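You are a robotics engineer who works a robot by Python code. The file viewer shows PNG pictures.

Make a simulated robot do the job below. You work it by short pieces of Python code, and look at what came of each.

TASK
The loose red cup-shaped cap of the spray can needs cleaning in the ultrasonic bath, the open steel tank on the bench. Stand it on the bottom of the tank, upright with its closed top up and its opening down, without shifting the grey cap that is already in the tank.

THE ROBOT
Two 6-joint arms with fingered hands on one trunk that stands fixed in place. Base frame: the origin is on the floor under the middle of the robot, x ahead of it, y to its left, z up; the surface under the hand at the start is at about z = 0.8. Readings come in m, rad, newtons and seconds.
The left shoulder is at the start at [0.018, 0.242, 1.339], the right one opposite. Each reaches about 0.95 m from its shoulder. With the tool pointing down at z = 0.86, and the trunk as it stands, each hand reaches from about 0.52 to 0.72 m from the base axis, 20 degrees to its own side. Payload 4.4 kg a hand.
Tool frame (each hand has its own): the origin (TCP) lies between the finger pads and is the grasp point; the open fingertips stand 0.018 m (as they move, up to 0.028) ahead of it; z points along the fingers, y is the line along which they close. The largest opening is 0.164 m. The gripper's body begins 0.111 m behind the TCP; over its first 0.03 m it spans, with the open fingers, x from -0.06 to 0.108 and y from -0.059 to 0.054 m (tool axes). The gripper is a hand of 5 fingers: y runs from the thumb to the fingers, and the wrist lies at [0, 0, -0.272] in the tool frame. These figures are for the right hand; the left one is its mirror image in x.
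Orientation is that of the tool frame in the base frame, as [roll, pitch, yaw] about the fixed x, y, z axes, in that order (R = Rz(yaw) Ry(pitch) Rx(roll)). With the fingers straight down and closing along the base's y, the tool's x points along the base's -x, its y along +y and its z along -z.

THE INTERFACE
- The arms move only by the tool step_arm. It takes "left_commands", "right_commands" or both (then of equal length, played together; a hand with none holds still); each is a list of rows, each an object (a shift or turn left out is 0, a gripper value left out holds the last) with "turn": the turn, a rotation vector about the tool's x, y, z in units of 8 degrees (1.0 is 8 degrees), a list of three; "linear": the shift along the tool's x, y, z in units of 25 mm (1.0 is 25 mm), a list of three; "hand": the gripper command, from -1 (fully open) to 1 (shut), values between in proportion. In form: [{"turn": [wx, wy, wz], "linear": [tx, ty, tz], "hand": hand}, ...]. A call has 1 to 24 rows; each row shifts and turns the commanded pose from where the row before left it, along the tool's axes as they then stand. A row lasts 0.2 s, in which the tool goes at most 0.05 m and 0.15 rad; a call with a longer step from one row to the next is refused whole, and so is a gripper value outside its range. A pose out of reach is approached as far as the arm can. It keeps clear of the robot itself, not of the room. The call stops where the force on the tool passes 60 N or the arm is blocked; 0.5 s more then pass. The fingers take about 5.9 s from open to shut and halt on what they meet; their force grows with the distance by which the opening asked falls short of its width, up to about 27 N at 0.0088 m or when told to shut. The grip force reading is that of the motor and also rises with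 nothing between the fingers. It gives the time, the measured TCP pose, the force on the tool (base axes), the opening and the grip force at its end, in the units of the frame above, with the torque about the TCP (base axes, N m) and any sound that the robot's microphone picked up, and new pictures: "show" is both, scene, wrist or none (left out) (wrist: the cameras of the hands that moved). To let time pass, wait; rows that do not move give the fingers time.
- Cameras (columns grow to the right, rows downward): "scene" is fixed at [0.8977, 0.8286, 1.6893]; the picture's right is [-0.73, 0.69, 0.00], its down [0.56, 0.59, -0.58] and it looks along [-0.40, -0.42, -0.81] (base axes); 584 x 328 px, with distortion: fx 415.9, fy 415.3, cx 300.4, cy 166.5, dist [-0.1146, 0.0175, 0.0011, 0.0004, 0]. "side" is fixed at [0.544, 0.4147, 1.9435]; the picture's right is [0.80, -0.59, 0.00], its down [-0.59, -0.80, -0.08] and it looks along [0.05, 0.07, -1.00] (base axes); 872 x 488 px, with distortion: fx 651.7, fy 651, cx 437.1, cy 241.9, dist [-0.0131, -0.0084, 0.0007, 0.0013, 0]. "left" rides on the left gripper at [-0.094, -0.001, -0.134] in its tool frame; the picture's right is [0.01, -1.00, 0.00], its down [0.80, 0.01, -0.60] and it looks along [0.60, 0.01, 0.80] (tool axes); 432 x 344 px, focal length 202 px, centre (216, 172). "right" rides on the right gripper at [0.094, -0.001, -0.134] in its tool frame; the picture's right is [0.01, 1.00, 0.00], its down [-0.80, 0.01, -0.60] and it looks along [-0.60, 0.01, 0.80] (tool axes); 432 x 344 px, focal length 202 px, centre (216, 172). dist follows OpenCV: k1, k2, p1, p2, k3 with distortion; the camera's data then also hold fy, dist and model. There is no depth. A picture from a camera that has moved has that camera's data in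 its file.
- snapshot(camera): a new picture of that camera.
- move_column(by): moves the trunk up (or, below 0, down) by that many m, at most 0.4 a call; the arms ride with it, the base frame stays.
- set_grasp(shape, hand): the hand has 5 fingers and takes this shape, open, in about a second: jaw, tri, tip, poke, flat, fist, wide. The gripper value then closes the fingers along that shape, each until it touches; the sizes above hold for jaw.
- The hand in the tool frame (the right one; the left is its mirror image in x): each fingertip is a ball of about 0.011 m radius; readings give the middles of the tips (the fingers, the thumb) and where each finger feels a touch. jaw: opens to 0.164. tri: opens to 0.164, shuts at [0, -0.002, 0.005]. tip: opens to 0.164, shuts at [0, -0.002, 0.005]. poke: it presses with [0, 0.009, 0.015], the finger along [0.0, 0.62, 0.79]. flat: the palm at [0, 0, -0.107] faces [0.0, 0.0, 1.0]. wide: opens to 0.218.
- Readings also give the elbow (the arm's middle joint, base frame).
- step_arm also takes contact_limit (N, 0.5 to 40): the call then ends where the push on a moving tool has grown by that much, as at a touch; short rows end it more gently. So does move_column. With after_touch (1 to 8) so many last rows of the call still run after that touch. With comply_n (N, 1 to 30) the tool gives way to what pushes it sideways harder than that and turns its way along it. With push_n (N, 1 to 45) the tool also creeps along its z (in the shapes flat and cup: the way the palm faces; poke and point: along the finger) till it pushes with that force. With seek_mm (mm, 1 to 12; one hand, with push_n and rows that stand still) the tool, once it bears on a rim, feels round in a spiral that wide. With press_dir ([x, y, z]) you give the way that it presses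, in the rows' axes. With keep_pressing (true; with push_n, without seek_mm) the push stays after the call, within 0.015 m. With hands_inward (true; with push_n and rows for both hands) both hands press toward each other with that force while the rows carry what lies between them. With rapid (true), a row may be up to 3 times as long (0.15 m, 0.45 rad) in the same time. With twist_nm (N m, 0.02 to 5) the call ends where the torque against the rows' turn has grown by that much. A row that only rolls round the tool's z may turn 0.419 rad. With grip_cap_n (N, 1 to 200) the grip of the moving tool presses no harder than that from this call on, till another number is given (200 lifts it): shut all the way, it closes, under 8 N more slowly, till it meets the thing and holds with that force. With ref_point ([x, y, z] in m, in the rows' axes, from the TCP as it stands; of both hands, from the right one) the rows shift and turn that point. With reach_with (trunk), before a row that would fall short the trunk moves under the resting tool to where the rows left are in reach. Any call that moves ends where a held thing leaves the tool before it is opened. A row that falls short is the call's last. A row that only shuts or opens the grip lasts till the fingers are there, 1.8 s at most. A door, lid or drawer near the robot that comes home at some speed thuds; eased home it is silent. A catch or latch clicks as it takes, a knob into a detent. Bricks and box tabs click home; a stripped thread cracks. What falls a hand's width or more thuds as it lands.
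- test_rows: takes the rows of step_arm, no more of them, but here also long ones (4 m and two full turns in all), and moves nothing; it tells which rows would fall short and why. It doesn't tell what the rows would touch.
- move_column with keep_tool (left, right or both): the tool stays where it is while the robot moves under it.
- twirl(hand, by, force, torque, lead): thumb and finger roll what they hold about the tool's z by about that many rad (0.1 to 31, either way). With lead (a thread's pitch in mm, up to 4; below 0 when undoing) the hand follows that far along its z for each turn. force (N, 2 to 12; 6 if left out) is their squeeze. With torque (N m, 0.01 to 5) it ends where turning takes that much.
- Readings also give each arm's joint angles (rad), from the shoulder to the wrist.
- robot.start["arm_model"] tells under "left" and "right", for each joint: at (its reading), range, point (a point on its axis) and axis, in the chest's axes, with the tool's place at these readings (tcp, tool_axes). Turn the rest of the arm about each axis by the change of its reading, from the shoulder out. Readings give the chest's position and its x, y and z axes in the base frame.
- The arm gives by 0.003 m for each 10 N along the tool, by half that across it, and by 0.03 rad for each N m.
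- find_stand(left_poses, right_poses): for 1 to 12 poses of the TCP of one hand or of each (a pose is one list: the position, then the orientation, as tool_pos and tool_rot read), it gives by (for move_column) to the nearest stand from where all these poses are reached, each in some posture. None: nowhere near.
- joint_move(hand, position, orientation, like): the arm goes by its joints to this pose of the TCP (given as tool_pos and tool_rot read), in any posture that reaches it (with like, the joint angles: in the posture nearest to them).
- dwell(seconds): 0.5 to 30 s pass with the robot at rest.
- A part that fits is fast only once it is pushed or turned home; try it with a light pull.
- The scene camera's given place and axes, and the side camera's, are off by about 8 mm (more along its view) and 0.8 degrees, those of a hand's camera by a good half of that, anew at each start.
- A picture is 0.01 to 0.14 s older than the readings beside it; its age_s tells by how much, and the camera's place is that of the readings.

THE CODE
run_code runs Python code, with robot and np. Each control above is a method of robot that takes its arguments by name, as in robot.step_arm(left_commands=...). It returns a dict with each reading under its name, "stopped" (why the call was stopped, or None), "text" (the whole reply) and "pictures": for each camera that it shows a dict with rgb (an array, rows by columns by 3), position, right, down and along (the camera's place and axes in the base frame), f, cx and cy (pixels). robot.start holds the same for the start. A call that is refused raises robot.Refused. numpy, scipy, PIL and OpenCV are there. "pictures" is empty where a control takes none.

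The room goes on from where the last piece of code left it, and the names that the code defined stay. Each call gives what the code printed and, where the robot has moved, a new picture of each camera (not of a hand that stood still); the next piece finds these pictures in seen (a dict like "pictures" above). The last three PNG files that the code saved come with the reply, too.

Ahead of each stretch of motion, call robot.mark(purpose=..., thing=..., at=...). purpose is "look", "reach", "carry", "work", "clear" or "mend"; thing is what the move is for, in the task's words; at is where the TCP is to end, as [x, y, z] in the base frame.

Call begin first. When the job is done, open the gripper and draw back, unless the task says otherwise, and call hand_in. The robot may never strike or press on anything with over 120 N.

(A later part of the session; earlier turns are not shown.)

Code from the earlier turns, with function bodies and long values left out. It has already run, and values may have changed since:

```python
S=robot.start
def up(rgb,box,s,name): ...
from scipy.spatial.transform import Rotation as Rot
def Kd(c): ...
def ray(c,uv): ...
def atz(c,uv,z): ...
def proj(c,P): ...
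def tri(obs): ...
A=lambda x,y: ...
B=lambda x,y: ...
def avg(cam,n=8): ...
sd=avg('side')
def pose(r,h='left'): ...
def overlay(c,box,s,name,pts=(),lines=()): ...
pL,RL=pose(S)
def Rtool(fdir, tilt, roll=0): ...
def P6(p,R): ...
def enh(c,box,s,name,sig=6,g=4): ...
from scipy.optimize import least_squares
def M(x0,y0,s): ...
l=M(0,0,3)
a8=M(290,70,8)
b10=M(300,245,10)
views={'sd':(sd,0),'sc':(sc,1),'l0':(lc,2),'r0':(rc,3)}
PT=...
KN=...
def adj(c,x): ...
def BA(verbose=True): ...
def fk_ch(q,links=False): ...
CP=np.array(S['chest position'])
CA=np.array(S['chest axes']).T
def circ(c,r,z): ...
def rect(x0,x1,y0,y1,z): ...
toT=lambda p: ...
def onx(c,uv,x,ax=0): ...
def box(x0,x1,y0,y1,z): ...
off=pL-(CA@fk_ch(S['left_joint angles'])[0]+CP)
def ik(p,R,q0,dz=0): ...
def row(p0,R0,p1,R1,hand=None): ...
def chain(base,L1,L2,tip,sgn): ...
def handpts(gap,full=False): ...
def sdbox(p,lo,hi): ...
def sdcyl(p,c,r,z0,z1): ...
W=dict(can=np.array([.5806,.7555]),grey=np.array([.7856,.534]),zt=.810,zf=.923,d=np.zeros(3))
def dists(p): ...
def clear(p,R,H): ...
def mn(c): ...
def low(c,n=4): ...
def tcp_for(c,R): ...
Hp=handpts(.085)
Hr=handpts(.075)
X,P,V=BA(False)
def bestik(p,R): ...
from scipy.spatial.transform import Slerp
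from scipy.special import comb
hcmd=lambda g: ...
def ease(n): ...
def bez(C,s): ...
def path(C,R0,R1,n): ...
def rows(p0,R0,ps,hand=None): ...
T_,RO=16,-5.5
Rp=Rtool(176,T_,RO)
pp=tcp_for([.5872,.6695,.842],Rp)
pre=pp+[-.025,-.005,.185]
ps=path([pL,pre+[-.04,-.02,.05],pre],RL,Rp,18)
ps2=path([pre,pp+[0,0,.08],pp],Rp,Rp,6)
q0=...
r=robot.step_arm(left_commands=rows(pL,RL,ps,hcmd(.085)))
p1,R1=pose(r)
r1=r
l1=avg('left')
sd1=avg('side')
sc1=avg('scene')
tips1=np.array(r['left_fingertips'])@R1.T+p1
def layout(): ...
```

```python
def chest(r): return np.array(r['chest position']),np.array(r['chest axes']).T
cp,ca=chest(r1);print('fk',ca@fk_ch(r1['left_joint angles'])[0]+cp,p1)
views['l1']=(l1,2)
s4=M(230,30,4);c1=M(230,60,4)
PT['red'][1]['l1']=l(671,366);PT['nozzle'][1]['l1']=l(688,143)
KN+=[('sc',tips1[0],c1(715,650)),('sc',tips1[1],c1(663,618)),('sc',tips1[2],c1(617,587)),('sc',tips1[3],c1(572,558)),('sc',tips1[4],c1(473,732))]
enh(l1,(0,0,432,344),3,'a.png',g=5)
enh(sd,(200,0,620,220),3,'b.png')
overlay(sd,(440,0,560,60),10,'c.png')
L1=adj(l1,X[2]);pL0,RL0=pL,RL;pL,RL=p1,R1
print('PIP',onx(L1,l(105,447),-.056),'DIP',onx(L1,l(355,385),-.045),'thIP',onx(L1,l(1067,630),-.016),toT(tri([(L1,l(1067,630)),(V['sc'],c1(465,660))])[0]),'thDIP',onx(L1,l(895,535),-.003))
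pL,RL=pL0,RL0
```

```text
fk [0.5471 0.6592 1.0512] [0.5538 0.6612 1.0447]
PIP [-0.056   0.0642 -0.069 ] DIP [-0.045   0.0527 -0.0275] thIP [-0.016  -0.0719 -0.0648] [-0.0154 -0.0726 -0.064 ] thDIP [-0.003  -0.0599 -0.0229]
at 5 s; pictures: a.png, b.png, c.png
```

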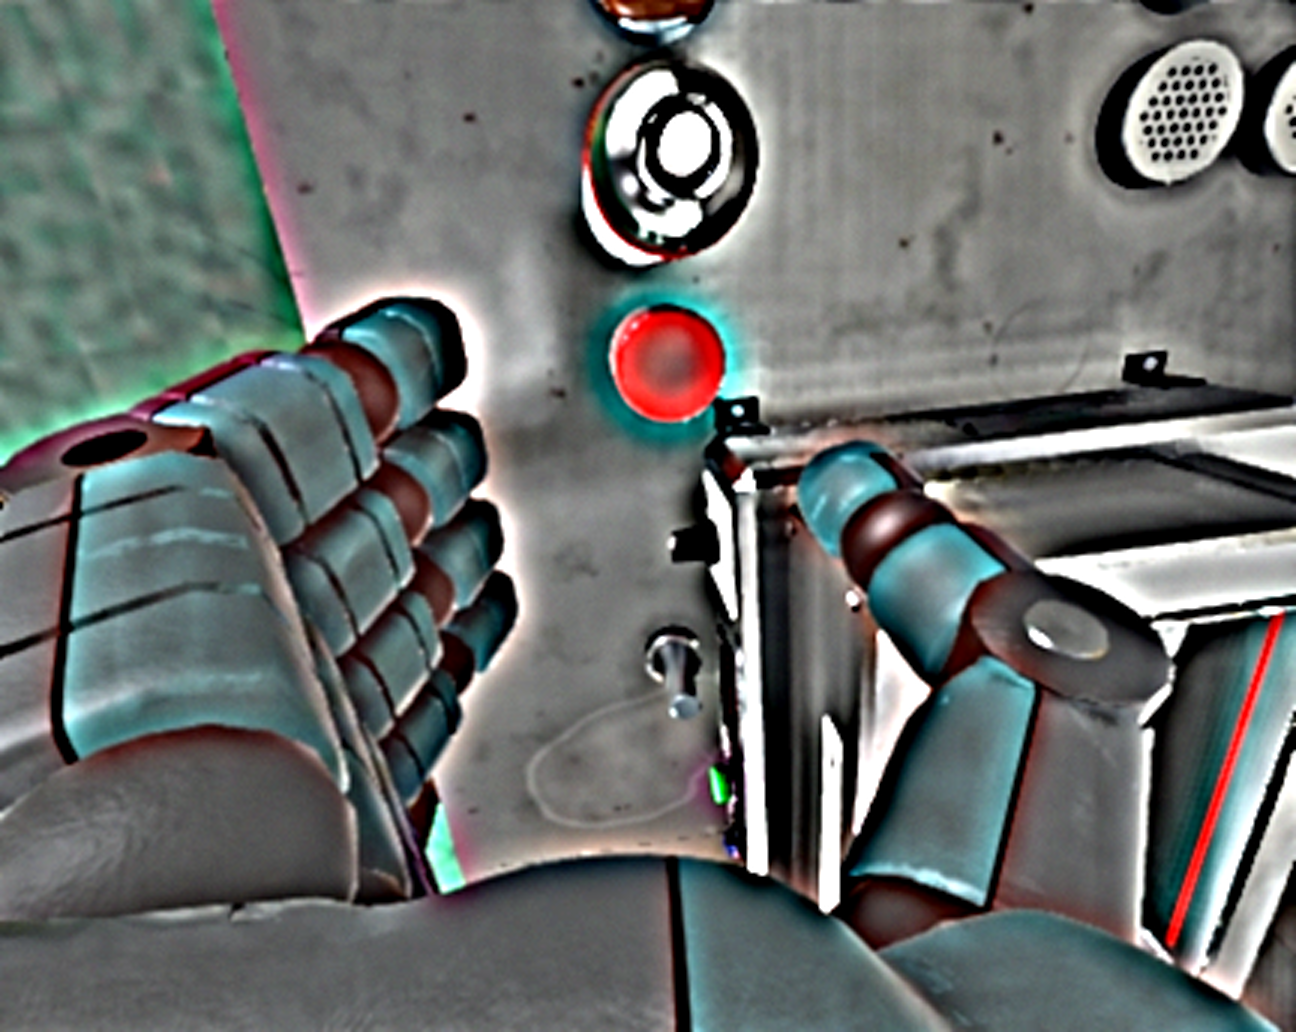

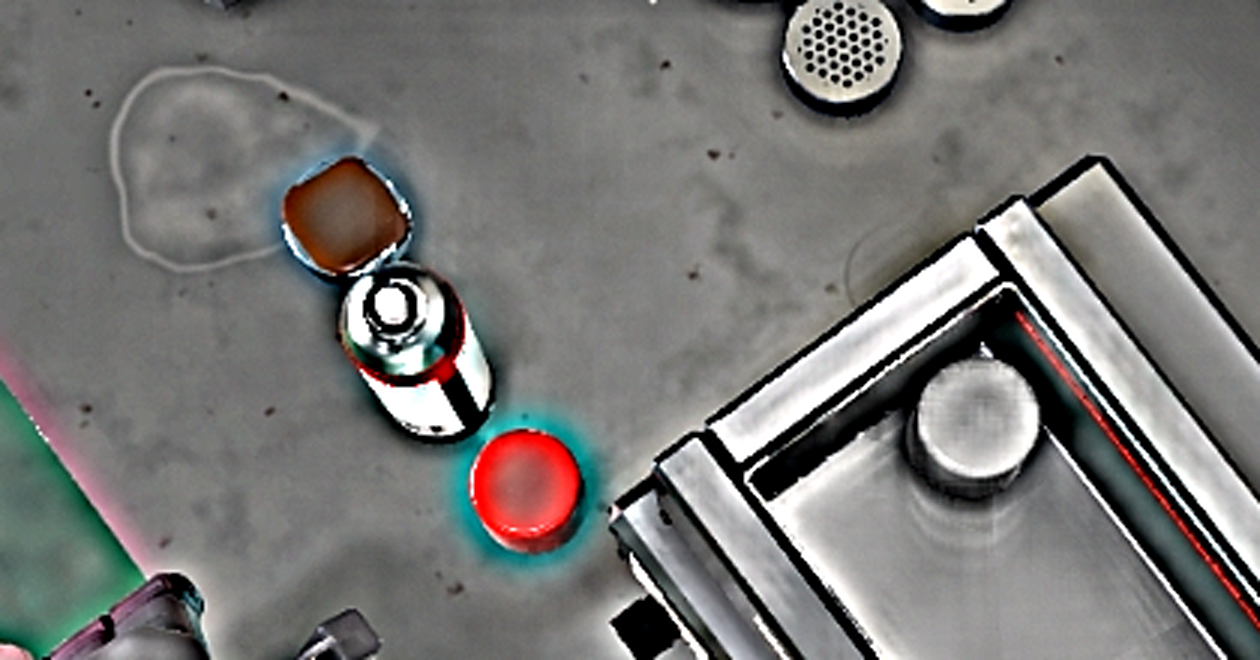

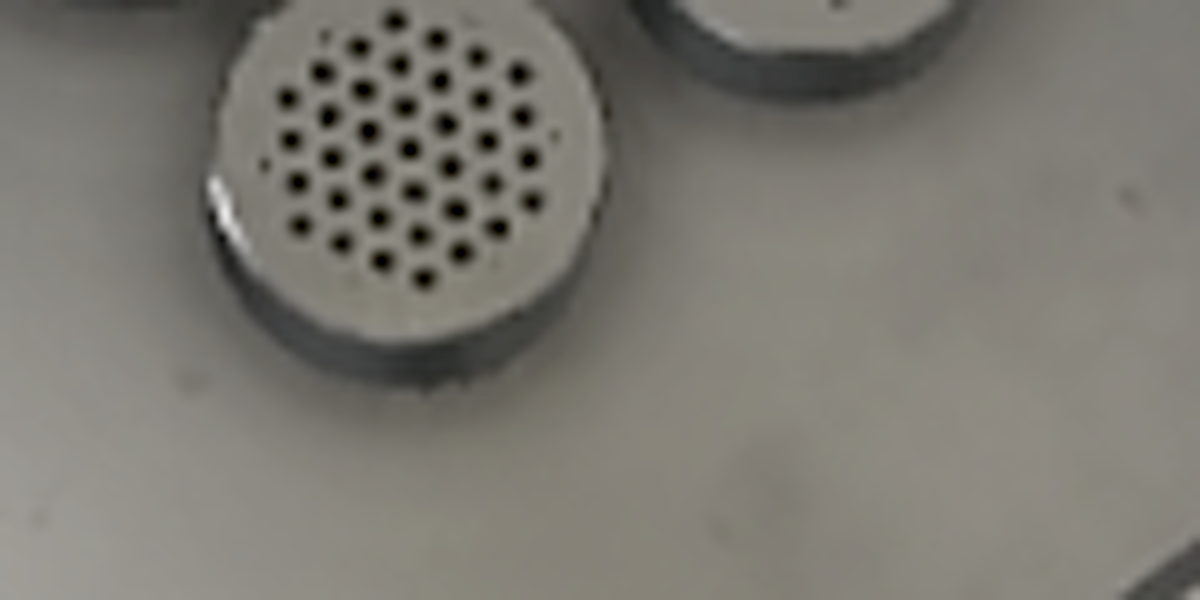

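```python
e3=M(200,0,3)
PT['s3'][1]['l1']=l(469,118);PT['s4'][1]['l1']=l(305,188);PT['s6'][1]['l1']=l(558,393)
PT['s9']=('T',{'sd':e3(713,154),'l1':l(998,137)});PT['s10']=('T',{'sd':e3(693,274),'l1':l(904,243)});PT['s11']=('T',{'sd':e3(665,64),'l1':l(1029,7)})
PT['sieve']=(None,{'sd':M(440,0,10)(410,148),'l1':l(1184,112)})
PT['bolt']=(None,{'sc':b10(198,436),'l1':l(738,410)})
PT['stem']=(None,{'sd':A(500,712),'l1':l(684,707)})
X,P,V=BA()
def handpts(gap,full=False):
    ft=np.array([.011+gap/2,.007]);tt=np.array([-.014-gap/2,.0035])
    o=[]
    fb=np.array([.03,-.118]);fp=np.array([np.interp(gap,[.06,.085,.164],[.063,.068,.073]),-.066]);fd=np.array([np.interp(gap,[.06,.085,.164],[.045,.054,.083]),-.025])
    tb=np.array([-.035,-.115]);tp=np.array([np.interp(gap,[.06,.085,.164],[-.069,-.072,-.071]),-.064]);td=np.array([np.interp(gap,[.06,.085,.164],[-.051,-.06,-.084]),-.023])
    for x in (-.043,-.014,.014,.043):
        for s in np.linspace(0,1,6):
            o.append([x,*(fb+(fp-fb)*s),.0145,0]);o.append([x,*(fp+(fd-fp)*s),.0145-.002*s,0]);o.append([x,*(fd+(ft-fd)*s),.0125-.0015*s,1])
        for dx in(-.007,.007):o.append([x+dx,fp[0]+.01,fp[1],.007,0])
    for s in np.linspace(0,1,6):
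        o.append([0,*(tb+(tp-tb)*s),.019,2]);o.append([0,*(tp+(td-tp)*s),.017-.002*s,2]);o.append([0,*(td+(tt-td)*s),.014,3])
    for z in (-.122,-.14):
        for x in np.linspace(-.049,.049,7):
            for y in ((-.044,-.022,0,.02,.039) if full else (0,.02,.039)): o.append([x,y,z,.015,4])
        for x in (-.03,0,.03): o.append([x,-.044,z,.015,4]);o.append([x*1.3,-.022,z,.015,4])
    for z in (-.15,-.18,-.21): o.append([0,0,z,.04,5])
    o.append([0,0,-.272,.065,5])
    o.append([-.098,0,-.145,.017,6]);o.append([-.075,0,-.145,.01,6])
    return np.array(o)
W['can']=P['nozzle'][:2];W['grey']=P['grey'][:2];W['zt']=P['s1'][2]
W['d']=np.mean([P[k] for k in('rimNL','rimFL','rimFR','rimNR')],0)-[.747,.453,1.0115];W['zf']=.923+W['d'][2];print(W)
G=np.array([0,.0005,.0053])
Hp=handpts(.085);Hr=handpts(.075);Hf=handpts(.085,True);Hg=handpts(.06)
C=P['red'].copy();C[2]=W['zt']+.031
for t in (14,16,18):
  for ro in (-8,-5.5,-3):
    best=[]
    for fd in range(160,200,2):
        R=Rtool(fd,t,ro);p=tcp_for(C,R);c=clear(p,R,Hp);best.append((mn(c),fd,low(c,4),mn(clear(p,R,Hf))))
    bb=max(best);R=Rtool(bb[1],t,ro);p=tcp_for(C,R);q,e=ik(p-off,R,[.7,.7,0,.6,-2.7,1.3,-.6])
    print(t,ro,'pick',bb,q[[3,4]],round(e,4),'floor',round(((Hg[:,:3]@R.T+p)[:,2]-Hg[:,3]).min()-W['zt'],4))
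    best=[]
    for fd in range(70,105,5):
      R=Rtool(fd,t,ro)
      for x in np.arange(.742,.77,.002):
        for y in (.42,.425,.43,.435,.44,.445):
          p=tcp_for([x,y,W['zf']+.031],R);c=clear(p,R,Hr);best.append((mn(c),fd,round(float(x),3),y,low(c,4)))
    bb=max(best);R=Rtool(bb[1],t,ro);q,e=ik(tcp_for([bb[2],bb[3],.955],R)-off,R,[1,.5,0,.6,-2.7,1.3,-1.7])
    print('      place',bb,q[[3,4]],round(e,4))
```

```text
[[-0.0025 -0.0017  0.0009 -0.0011 -0.0073  0.0041]
 [ 0.0007 -0.0087  0.004   0.0102  0.0134 -0.0049]
 [ 0.0016 -0.0014 -0.0028 -0.0063  0.0001  0.0041]
 [-0.0005  0.0008 -0.0001 -0.0008 -0.0004  0.0002]] cost 21.5399159922668 94 max 3.0595663613784536
{'F': np.float64(0.9273), 'P': np.float64(0.8053), 'R': np.float64(1.0102), 'T': np.float64(0.806), 'Y': np.float64(0.9076)}
s1 [0.4194 0.4956 0.806 ] [0.0011 0.0008 0.0038]
s2 [0.4067 0.874  0.806 ] [0.0008 0.0015 0.0038]
s3 [0.4935 0.807  0.806 ] [0.0006 0.001  0.0038]
s4 [0.3981 0.7803 0.8059] [0.0007 0.001  0.0038]
s5 [0.4015 0.3201 0.806 ] [0.0015 0.0016 0.0038]
s6 [0.5197 0.6545 0.806 ] [0.0008 0.0007 0.0038]
s7 [0.4881 0.2357 0.8061] [0.0016 0.0022 0.0038]
rimNL [0.669  0.5734 1.0102] [0.0014 0.0014 0.0028]
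rimFL [0.8291 0.5724 1.0102] [0.0016 0.0016 0.0028]
rimFR [0.8287 0.3313 1.0102] [0.0016 0.0023 0.0028]
rimNR [0.6689 0.3295 1.0102] [0.0016 0.002  0.0028]
flFR [0.8222 0.337  0.9273] [0.0021 0.0026 0.0044]
red [0.588  0.6701 0.8545] [0.0012 0.001  0.0044]
grey [0.7878 0.533  0.9676] [0.0015 0.0016 0.0039]
nozzle [0.5826 0.7554 0.9819] [0.0011 0.0011 0.0033]
outNL [0.6391 0.6037 1.0084] [0.0014 0.0013 0.0035]
outFR [0.8597 0.3021 1.0129] [0.0017 0.0025 0.0041]
baseNL [0.6124 0.6151 0.8967] [0.0014 0.0013 0.0043]
pot4 [0.9698 0.1349 0.8053] [0.0025 0.004  0.0048]
potn [ 0.7295 -0.0265  0.8053] [0.0021 0.0044 0.0048]
potf [ 0.9683 -0.0272  0.8053] [0.0025 0.005  0.0048]
pad1 [ 0.7682 -0.2519  0.9076] [0.0025 0.0033 0.0033]
pad2 [ 0.7685 -0.3359  0.9076] [0.0025 0.004  0.0033]
s9 [0.7979 0.7754 0.8059] [0.0019 0.0013 0.0038]
s10 [0.7441 0.7228 0.8059] [0.0016 0.0012 0.0038]
s11 [0.8082 0.8373 0.8059] [0.002  0.0015 0.0038]
sieve [0.8952 0.777  0.8255] [0.0025 0.0016 0.004 ]
bolt [0.6345 0.6315 0.811 ] [0.0015 0.0017 0.0058]
stem [0.5768 0.4515 0.872 ] [0.0011 0.0013 0.0037]
{'can': array([0.5826, 0.7554]), 'grey': array([0.7878, 0.533 ]), 'zt': np.float64(0.8059577527819106), 'zf': np.float64(0.9216801289414331), 'd': array([ 0.0019, -0.0014, -0.0013])}
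14 -8 pick (0.0129, 176, [('wN', (0.0129, 4)), ('wL', (0.0129, 4)), ('can', (0.0138, 6)), ('base', (0.0148, 2))], 0.0125) [ 0.6329 -2.6602] 0.0 floor 0.0024
      place (0.0147, 70, 0.742, 0.425, [('wF', (0.0147, 1)), ('wN', (0.0173, 0)), ('grey', (0.0176, 0)), ('base', (0.0194, 1))]) [ 0.1761 -2.4848] 0.013
14 -5.5 pick (0.0096, 174, [('wN', (0.0096, 4)), ('wL', (0.0096, 4)), ('base', (0.0117, 2)), ('can', (0.0126, 6))], 0.0095) [ 0.5382 -2.6906] 0.0 floor 0.0041
      place (0.0147, 70, 0.742, 0.43, [('wF', (0.0147, 1)), ('wN', (0.0151, 2)), ('grey', (0.0162, 1)), ('base', (0.0214, 1))]) [ 0.1761 -2.5205] 0.0085
14 -3 pick (0.0064, 172, [('wN', (0.0064, 4)), ('wL', (0.0064, 4)), ('base', (0.0085, 2)), ('can', (0.0111, 1))], 0.0064) [ 0.4118 -2.7292] 0.0 floor 0.0058
      place (0.0137, 75, 0.746, 0.43, [('wF', (0.0137, 1)), ('wN', (0.0152, 0)), ('grey', (0.0157, 1)), ('wR', (0.0167, 2))]) [ 0.1761 -2.5788] 0.0023
16 -8 pick (0.0123, 176, [('wN', (0.0123, 4)), ('wL', (0.0123, 4)), ('base', (0.0124, 2)), ('can', (0.0164, 1))], 0.0123) [ 0.6852 -2.7008] 0.0 floor 0.001
      place (0.014, 70, 0.742, 0.425, [('wN', (0.014, 0)), ('wF', (0.0149, 1)), ('grey', (0.0177, 0)), ('base', (0.018, 1))]) [ 0.176 -2.456] 0.0079
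16 -5.5 pick (0.0093, 174, [('base', (0.0093, 2)), ('wN', (0.0094, 4)), ('wL', (0.0094, 4)), ('can', (0.014, 1))], 0.0093) [ 0.6059 -2.7267] 0.0 floor 0.0027
      place (0.013, 70, 0.744, 0.43, [('wF', (0.013, 1)), ('wN', (0.0146, 2)), ('grey', (0.0155, 1)), ('base', (0.02, 1))]) [ 0.1761 -2.4922] 0.0049
16 -3 pick (0.0062, 172, [('base', (0.0062, 2)), ('wN', (0.0067, 4)), ('wL', (0.0067, 4)), ('can', (0.0114, 1))], 0.0062) [ 0.5108 -2.759 ] 0.0 floor 0.0044
      place (0.0124, 75, 0.746, 0.43, [('wN', (0.0124, 0)), ('wF', (0.014, 1)), ('grey', (0.0159, 1)), ('wR', (0.017, 2))]) [ 0.3939 -2.5437] 0.0
18 -8 pick (0.01, 176, [('base', (0.01, 2)), ('wN', (0.0122, 4)), ('wL', (0.0122, 4)), ('can', (0.0169, 1))], 0.01) [ 0.7294 -2.7434] 0.0 floor -0.0004
      place (0.0126, 70, 0.744, 0.43, [('wN', (0.0126, 0)), ('grey', (0.0132, 0)), ('wF', (0.0132, 1)), ('base', (0.0166, 1))]) [ 0.176  -2.4237] 0.0058
18 -5.5 pick (0.0072, 176, [('wN', (0.0072, 4)), ('wL', (0.0072, 4)), ('base', (0.0091, 2)), ('can', (0.0167, 1))], 0.0072) [ 0.6407 -2.7793] 0.0 floor 0.0013
      place (0.0124, 70, 0.744, 0.43, [('wN', (0.0124, 2)), ('wF', (0.0133, 1)), ('grey', (0.0155, 1)), ('base', (0.0186, 1))]) [ 0.2124 -2.4604] 0.0
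18 -3 pick (0.0046, 174, [('wN', (0.0046, 4)), ('wL', (0.0046, 4)), ('base', (0.0061, 2)), ('can', (0.0141, 1))], 0.0046) [ 0.5559 -2.8064] 0.0 floor 0.003
      place (0.0114, 70, 0.746, 0.435, [('wF', (0.0114, 1)), ('grey', (0.0117, 1)), ('wN', (0.012, 2)), ('base', (0.0206, 1))]) [ 0.3916 -2.4895] 0.0
at 5 s; pictures: none, as the robot has not moved
```

```python
Rp=Rtool(175,16,-6);pp=tcp_for(C+[-.002,.001,0],Rp)
mid=pp+[-.002,0,.042]
ps=path([p1,mid+[0,0,.06],mid],R1,Rp,9)
print([mn(clear(p,R,Hf)) for p,R in ps])
robot.mark(purpose='reach',thing='red cap of the spray can',at=[float(v) for v in pp])
r=robot.step_arm(left_commands=rows(p1,R1,ps))
def show(r):
    print(r['stopped']);print('\n'.join(s for s in r['text'].split('\n') if not s.startswith('right')))
show(r)
r2=r;p2,R2=pose(r);print(p2-mid,np.degrees(Rot.from_matrix(R2@Rp.T).as_rotvec()))
l2=avg('left');sc2=avg('scene');tips2=np.array(r['left_fingertips'])@R2.T+p2
overlay(adj(l2,X[2]),(0,0,432,344),3,'a.png',[tips2,[P[k] for k in P if k[0]=='s' or k in('nozzle','outNL','baseNL','rimNL','bolt')]],layout()[:2])
enh(l2,(0,0,432,344),3,'b.png',g=4)
overlay(adj(sc2,X[1]),(260,140,460,328),5,'c.png',[tips2])
```

```text
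[0.0531, 0.0466, 0.0377, 0.0285, 0.0229, 0.0203, 0.0143, 0.0133, 0.0133]
None
t: 7.0
left_tool_pos: [0.5853, 0.6679, 0.8819]
left_tool_rot: [-3.034, 0.276, -1.623]
left_wrist_force: [0.3, -0.6, -0.4]
left_torque: [-0.01, -0.02, 0.02]
left_finger_gap: 0.0848
left_grasp_force: 0.0
left_shape: jaw
left_fingertips: [[-0.0427, 0.0524, 0.0073], [-0.0135, 0.0533, 0.0075], [0.0141, 0.0526, 0.0067], [0.0439, 0.0525, 0.007], [0.0001, -0.057, 0.0036]]
left_joint angles: [0.625, 0.785, 0.0, 0.81, -2.681, 1.382, -0.384]
left_elbow: [0.2402, 0.4704, 1.1636]
left joints allow a turn about the tool's z of: [2.618, -3.316]
trunk travel left (down, up): [-0.591, 0.151]
chest position: [0.0113, 0.0026, 1.3398]
chest axes: [[0.9999, 0.0, -0.0128], [0.0, 1.0, -0.0024], [0.0128, 0.0024, 0.9999]]
[ 0.0015 -0.0017 -0.0022] [-0.0923  0.0776  0.3127]
at 7 s; pictures: scene, left, side, a.png, b.png, c.png
```

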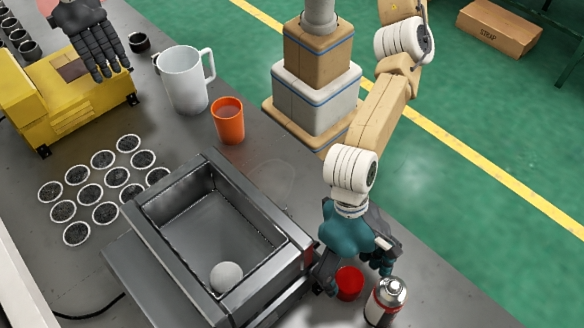

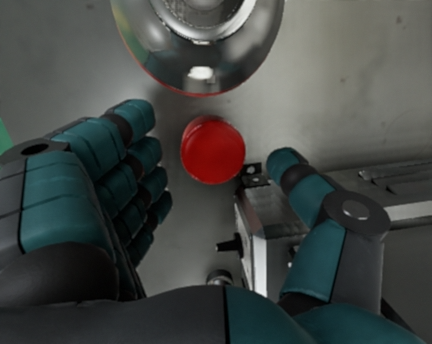

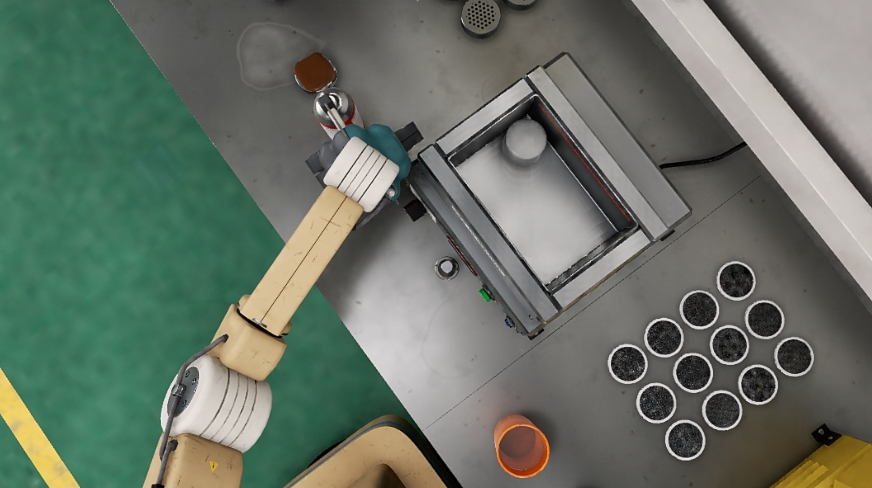

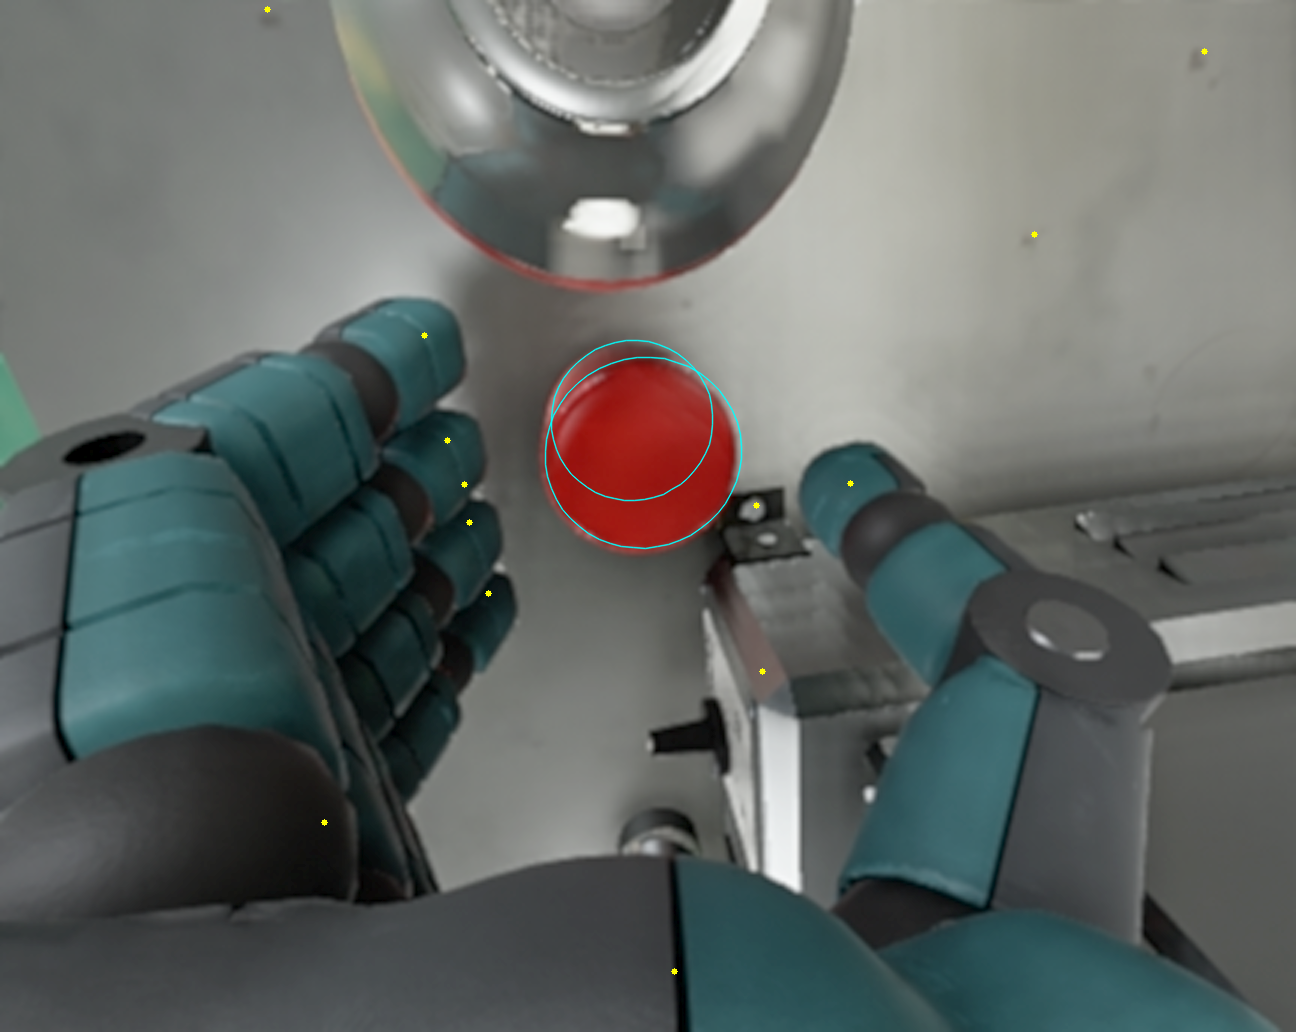

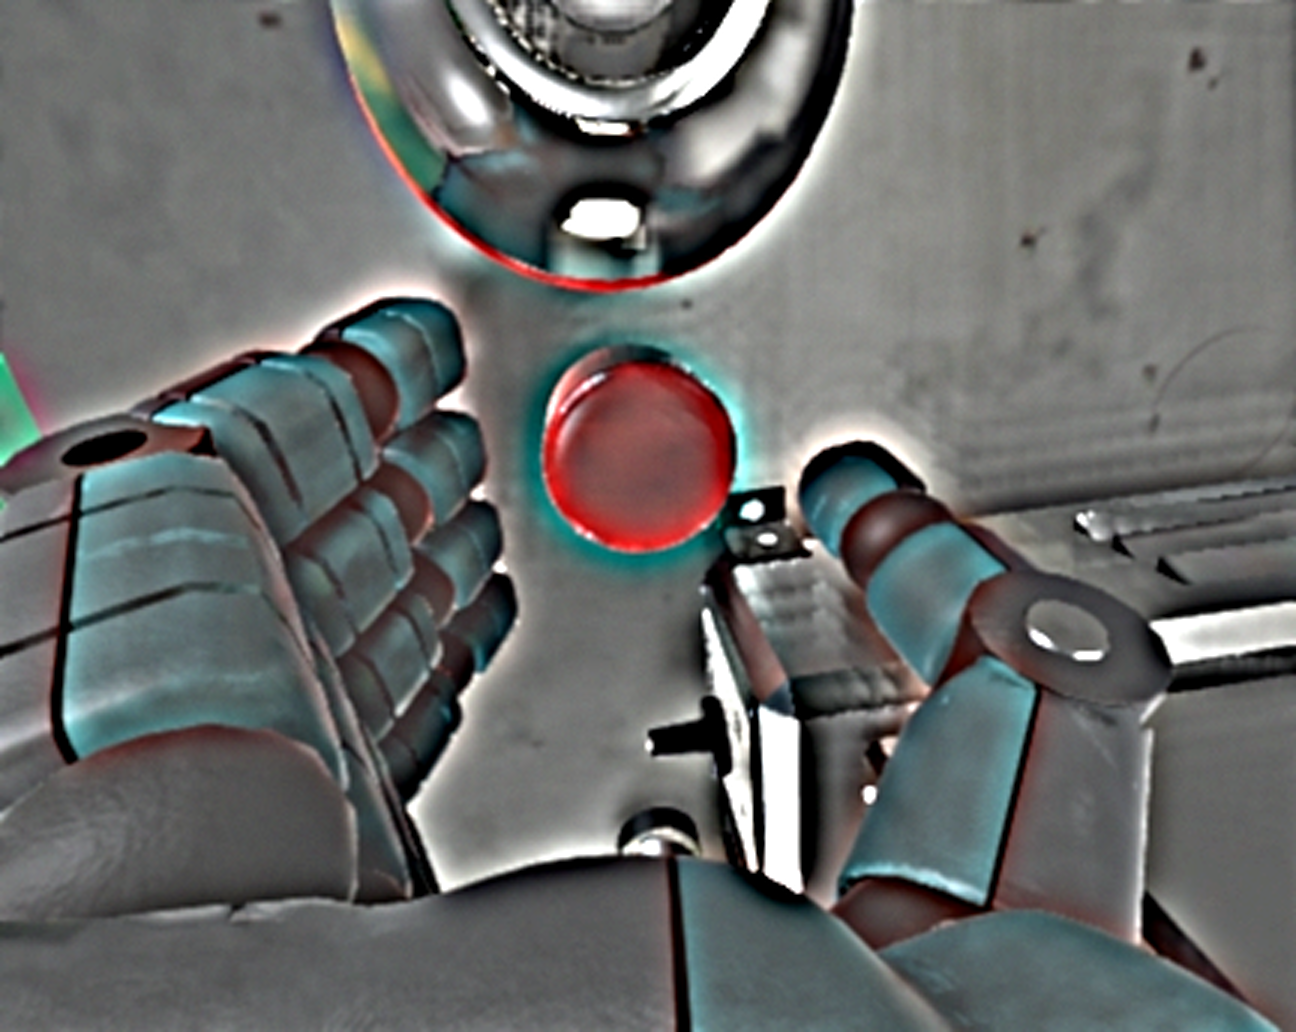

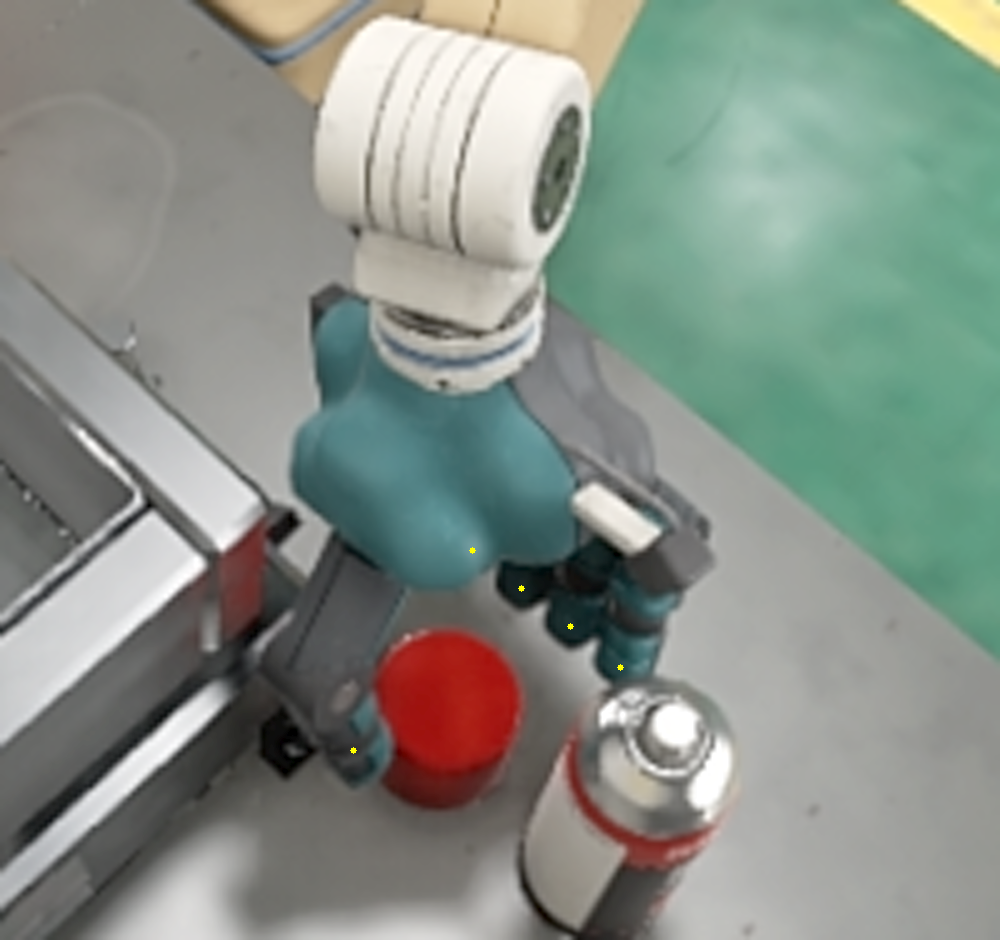

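```python
views['l2']=(l2,2)
PT['s3'][1]['l2']=l(268,20);PT['s9'][1]['l2']=l(1197,60);PT['s10'][1]['l2']=l(1028,240);PT['bolt'][1]['l2']=l(752,510);PT['red'][1]['l2']=l(639,456)
PT['s12']=('T',{'sd':a8(680,549),'l2':l(687,303)});PT['s13']=('T',{'sd':e3(830,288),'l2':l(1149,372)})
def BA(verbose=True):
    names=list(PT);pl=sorted({v[0] for v in PT.values() if v[0]})
    P0=np.array([tri([(views[k][0],uv) for k,uv in PT[n][1].items()])[0] for n in names])
    z0=[np.mean([P0[i,2] for i,n in enumerate(names) if PT[n][0]==p]) for p in pl]
    hv=[k for k in views if k[0]=='l'];N=24+6*len(hv)
    sg=np.array([[.006,.006,.01,.01,.01,.01]]*2+[[.003,.003,.004,.006,.006,.006]]*2+[[.001]*3+[.002]*3]*len(hv)).ravel()
    def cams(x):
        V={k:adj(c,x[6*i:6*i+6]) for k,(c,i) in views.items()}
        for j,k in enumerate(hv):V[k]=adj(V[k],x[24+6*j:30+6*j])
        return V
    def res(x):
        V=cams(x)
        z=dict(zip(pl,x[N:N+len(pl)]));P=x[N+len(pl):].reshape(-1,3)
        r=list(x[:N]/sg)
        for n,p in zip(names,P):
            s=0.4 if n[0]=='s' else 0.8
            for k,uv in PT[n][1].items(): r+=list((proj(V[k],p)[0]-uv)/s)
            if PT[n][0]: r.append((p[2]-z[PT[n][0]])/.0005)
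        for k,p,uv in KN: r+=list((proj(V[k],p)[0]-uv)/1.5)
        return np.array(r)
    o=least_squares(res,np.r_[np.zeros(N),z0,P0.ravel()],loss='soft_l1',x_scale=0.01)
    x=o.x;Cv=np.sqrt(np.diag(np.linalg.inv(o.jac.T@o.jac)))
    P=dict(zip(names,x[N+len(pl):].reshape(-1,3)))
    if verbose:
        print(x[:N].reshape(-1,6),'cost',o.cost,len(o.fun)-len(x),'max',np.abs(o.fun).max())
        for n,s in zip(names,Cv[N+len(pl):].reshape(-1,3)):
            if n[0] not in 'sp' or n=='s1':print(n,P[n],s)
    return x[:24].reshape(4,6),P,cams(x)
X,P,V=BA()
print(l2['position'],R2@[-.094,-.001,-.134]+p2)
```

```text
[[-0.0026 -0.001   0.0002 -0.0009 -0.0073  0.0047]
 [ 0.0004 -0.0083  0.0039  0.0106  0.0138 -0.0049]
 [ 0.0019 -0.0025 -0.0036 -0.0085 -0.0005  0.0036]
 [-0.0004  0.0007 -0.0001 -0.0008 -0.0004  0.0003]
 [ 0.0001 -0.0001  0.0013 -0.0006 -0.0003  0.0007]
 [-0.0003  0.0004 -0.0003 -0.0007 -0.0001 -0.0001]
 [ 0.0004 -0.0005 -0.001   0.0008  0.0003 -0.0002]] cost 20.475876199931594 108 max 2.4445230460847256
s1 [0.4188 0.4954 0.8049] [0.0015 0.0011 0.0039]
rimNL [0.6689 0.5732 1.0092] [0.0015 0.0015 0.0031]
rimFL [0.8292 0.5722 1.0092] [0.0017 0.0017 0.0031]
rimFR [0.8287 0.3306 1.0092] [0.0017 0.0024 0.0031]
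rimNR [0.6687 0.3289 1.0092] [0.0017 0.0022 0.0031]
flFR [0.8222 0.3363 0.9261] [0.0022 0.0027 0.0046]
red [0.5876 0.6706 0.8506] [0.0013 0.0013 0.0046]
grey [0.7878 0.5327 0.9666] [0.0016 0.0018 0.0041]
nozzle [0.5825 0.7558 0.9815] [0.0013 0.0013 0.0035]
outNL [0.6389 0.6036 1.0076] [0.0015 0.0014 0.0037]
outFR [0.8598 0.3013 1.0118] [0.0018 0.0027 0.0043]
baseNL [0.6121 0.615  0.8958] [0.0016 0.0014 0.0045]
bolt [0.6341 0.6309 0.8102] [0.0015 0.0017 0.0051]
[0.5747 0.7214 1.0363] [0.5747 0.7226 1.0358]
at 7 s; pictures: none, as the robot has not moved
```

```python
W['zt']=.805;C=np.array([.5872,.6706,.835])
pp=tcp_for(C+[-.001,0,0],Rp);print(pp,low(clear(pp,Rp,Hf)))
ps=path([p2,pp],R2,Rp,8)
r=robot.step_arm(left_commands=rows(p2,R2,ps),contact_limit=3)
show(r);r3=r;p3,R3=pose(r);print(p3-pp,np.degrees(Rot.from_matrix(R3@Rp.T).as_rotvec()))
l3=avg('left');sc3=avg('scene');tips3=np.array(r['left_fingertips'])@R3.T+p3;print(tips3)
overlay(adj(l3,X[2]),(0,0,432,344),3,'a.png',[tips3,[P[k] for k in P if k[0]=='s' or k in('bolt',)]],layout()[:2])
overlay(adj(sc3,X[1]),(260,140,460,328),5,'c.png',[tips3])
```

```text
[0.586  0.6691 0.8401] [('base', (0.0107, 2)), ('wN', (0.0111, 4)), ('wL', (0.0111, 4)), ('can', (0.0162, 1))]
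None
t: 9.4
left_tool_pos: [0.5838, 0.6705, 0.8396]
left_tool_rot: [-3.036, 0.274, -1.635]
left_wrist_force: [-0.9, -0.1, 0.0]
left_torque: [-0.01, -0.01, -0.04]
left_finger_gap: 0.0848
left_grasp_force: 0.2
left_shape: jaw
left_fingertips: [[-0.0427, 0.0524, 0.0073], [-0.0135, 0.0533, 0.0075], [0.0141, 0.0526, 0.0067], [0.0439, 0.0525, 0.007], [0.0001, -0.057, 0.0036]]
left_joint angles: [0.66, 0.742, 0.0, 0.646, -2.709, 1.251, -0.433]
left_elbow: [0.2582, 0.4527, 1.1606]
left joints allow a turn about the tool's z of: [2.443, -3.316]
trunk travel left (down, up): [-0.591, 0.151]
chest position: [0.0112, 0.0026, 1.3398]
chest axes: [[0.9999, 0.0, -0.0127], [0.0, 1.0, -0.0024], [0.0127, 0.0024, 0.9999]]
[-0.0022  0.0014 -0.0005] [-0.1995  0.1952 -0.3437]
[[0.5354 0.7183 0.8388]
 [0.5328 0.6904 0.8307]
 [0.5316 0.6636 0.824 ]
 [0.5299 0.635  0.8157]
 [0.6407 0.6661 0.8419]]
at 9 s; pictures: scene, left, side, a.png, c.png
```

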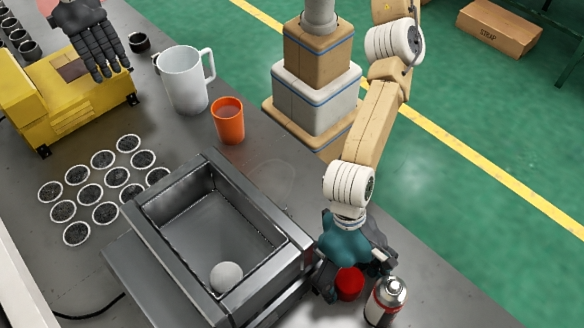

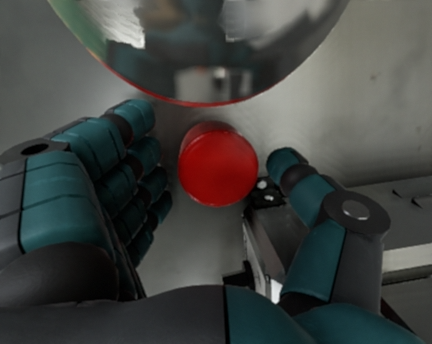

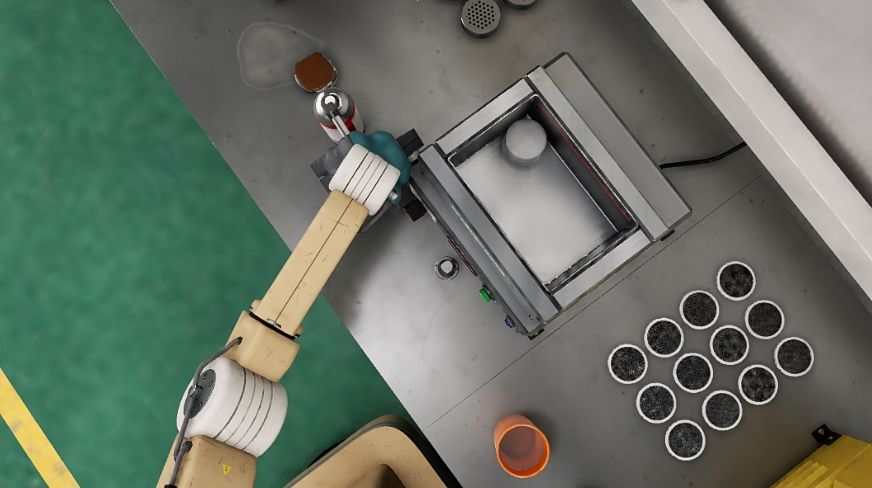

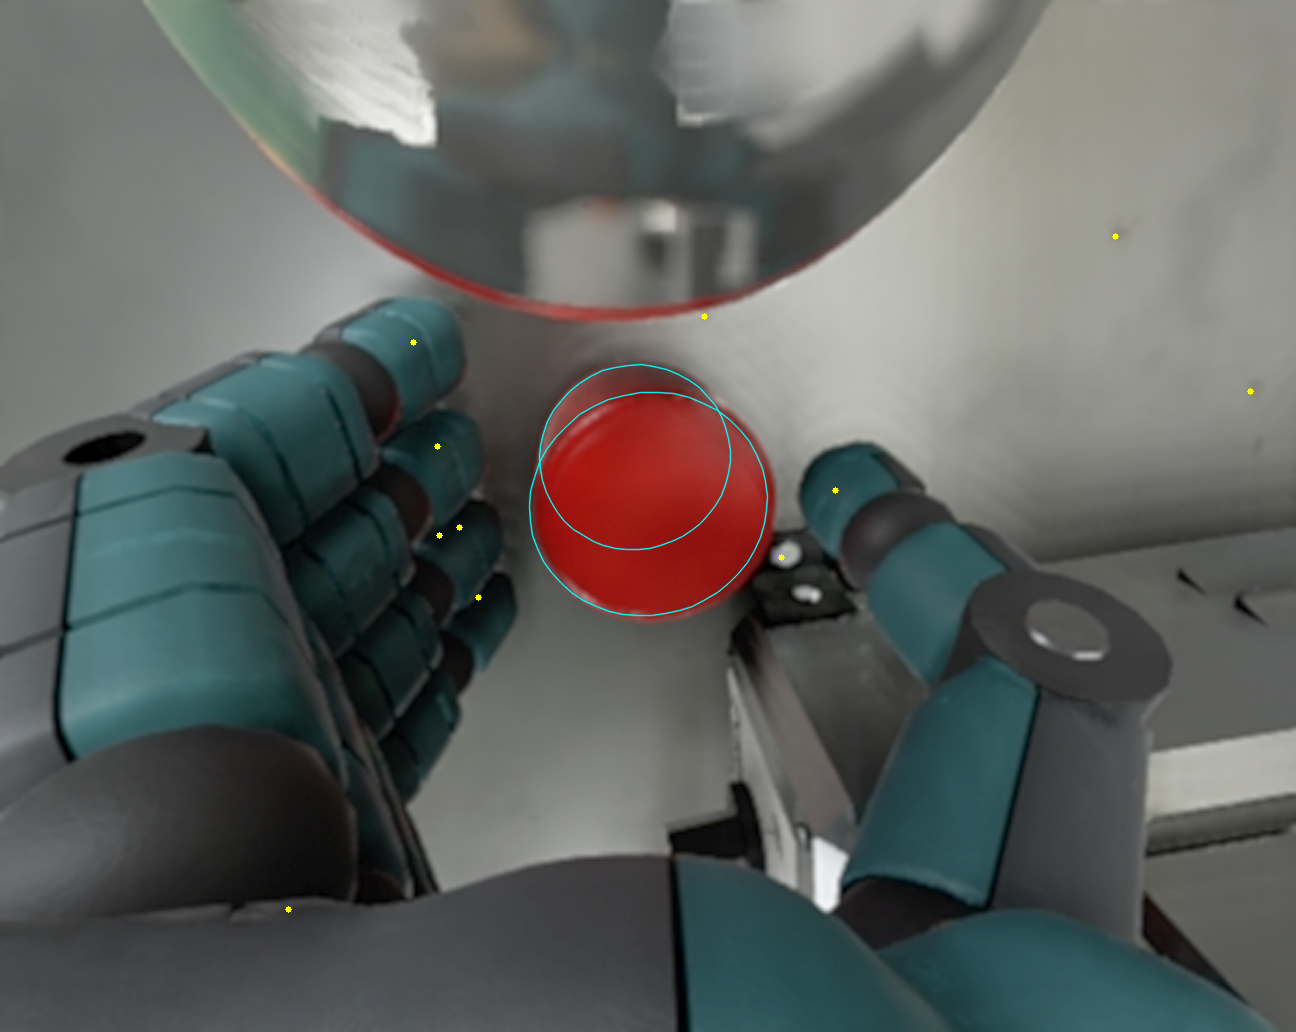

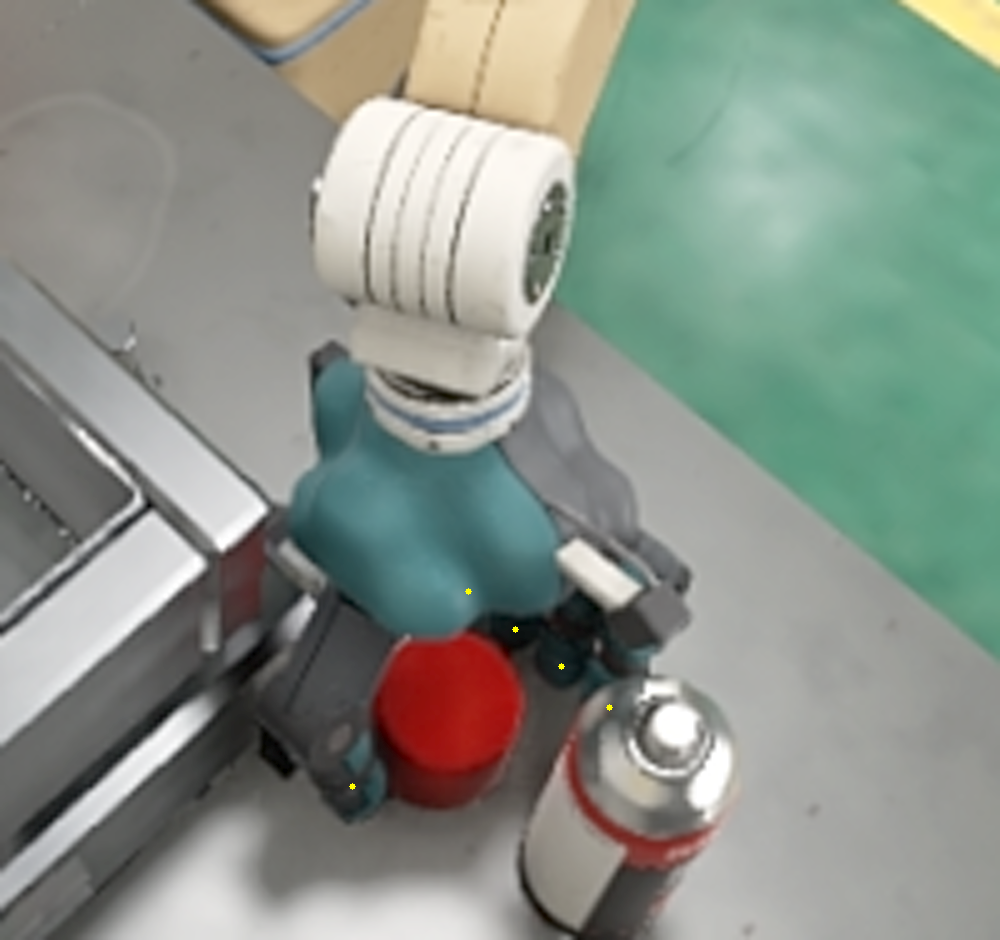

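```python
r=robot.step_arm(left_commands=[{'hand':hcmd(.052)},{}],grip_cap_n=9)
show(r);r4=r;p4,R4=pose(r)
l4=avg('left');sc4=avg('scene');tips4=np.array(r['left_fingertips'])@R4.T+p4;print(tips4)
overlay(adj(l4,X[2]),(0,0,432,344),3,'a.png',[tips4],layout()[:2])
overlay(adj(sc4,X[1]),(260,140,460,328),5,'c.png',[tips4],layout()[:2])
```

```text
None
t: 10.9
left_tool_pos: [0.5837, 0.6707, 0.8397]
left_tool_rot: [-3.037, 0.274, -1.635]
left_wrist_force: [0.2, -0.3, 0.0]
left_mean force: [0.01, -0.05, 0.05]
left_torque: [-0.01, -0.03, -0.02]
left_finger_gap: 0.059
left_grasp_force: 8.7
left_shape: jaw
left_fingertips: [[-0.0428, 0.0397, 0.0063], [-0.0143, 0.0397, 0.0076], [0.0146, 0.0406, 0.007], [0.0426, 0.0392, 0.0063], [0.0006, -0.0438, 0.002]]
left_touch: [-, [-0.0093, 0.0309, 0.0059], [0.0119, 0.0325, 0.008], -, [-0.0006, -0.0333, 0.0026]]
left_joint angles: [0.66, 0.742, 0.0, 0.646, -2.709, 1.253, -0.433]
left_elbow: [0.2515, 0.4565, 1.1618]
left joints allow a turn about the tool's z of: [2.443, -3.316]
trunk travel left (down, up): [-0.591, 0.151]
chest position: [0.0112, 0.0025, 1.3398]
chest axes: [[0.9999, 0.0, -0.0127], [0.0, 1.0, -0.0023], [0.0127, 0.0023, 0.9999]]
[[0.5478 0.7171 0.8413]
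 [0.5462 0.6901 0.8323]
 [0.5434 0.6622 0.825 ]
 [0.543  0.635  0.8182]
 [0.6273 0.6666 0.842 ]]
at 11 s; pictures: scene, left, side, a.png, c.png
```

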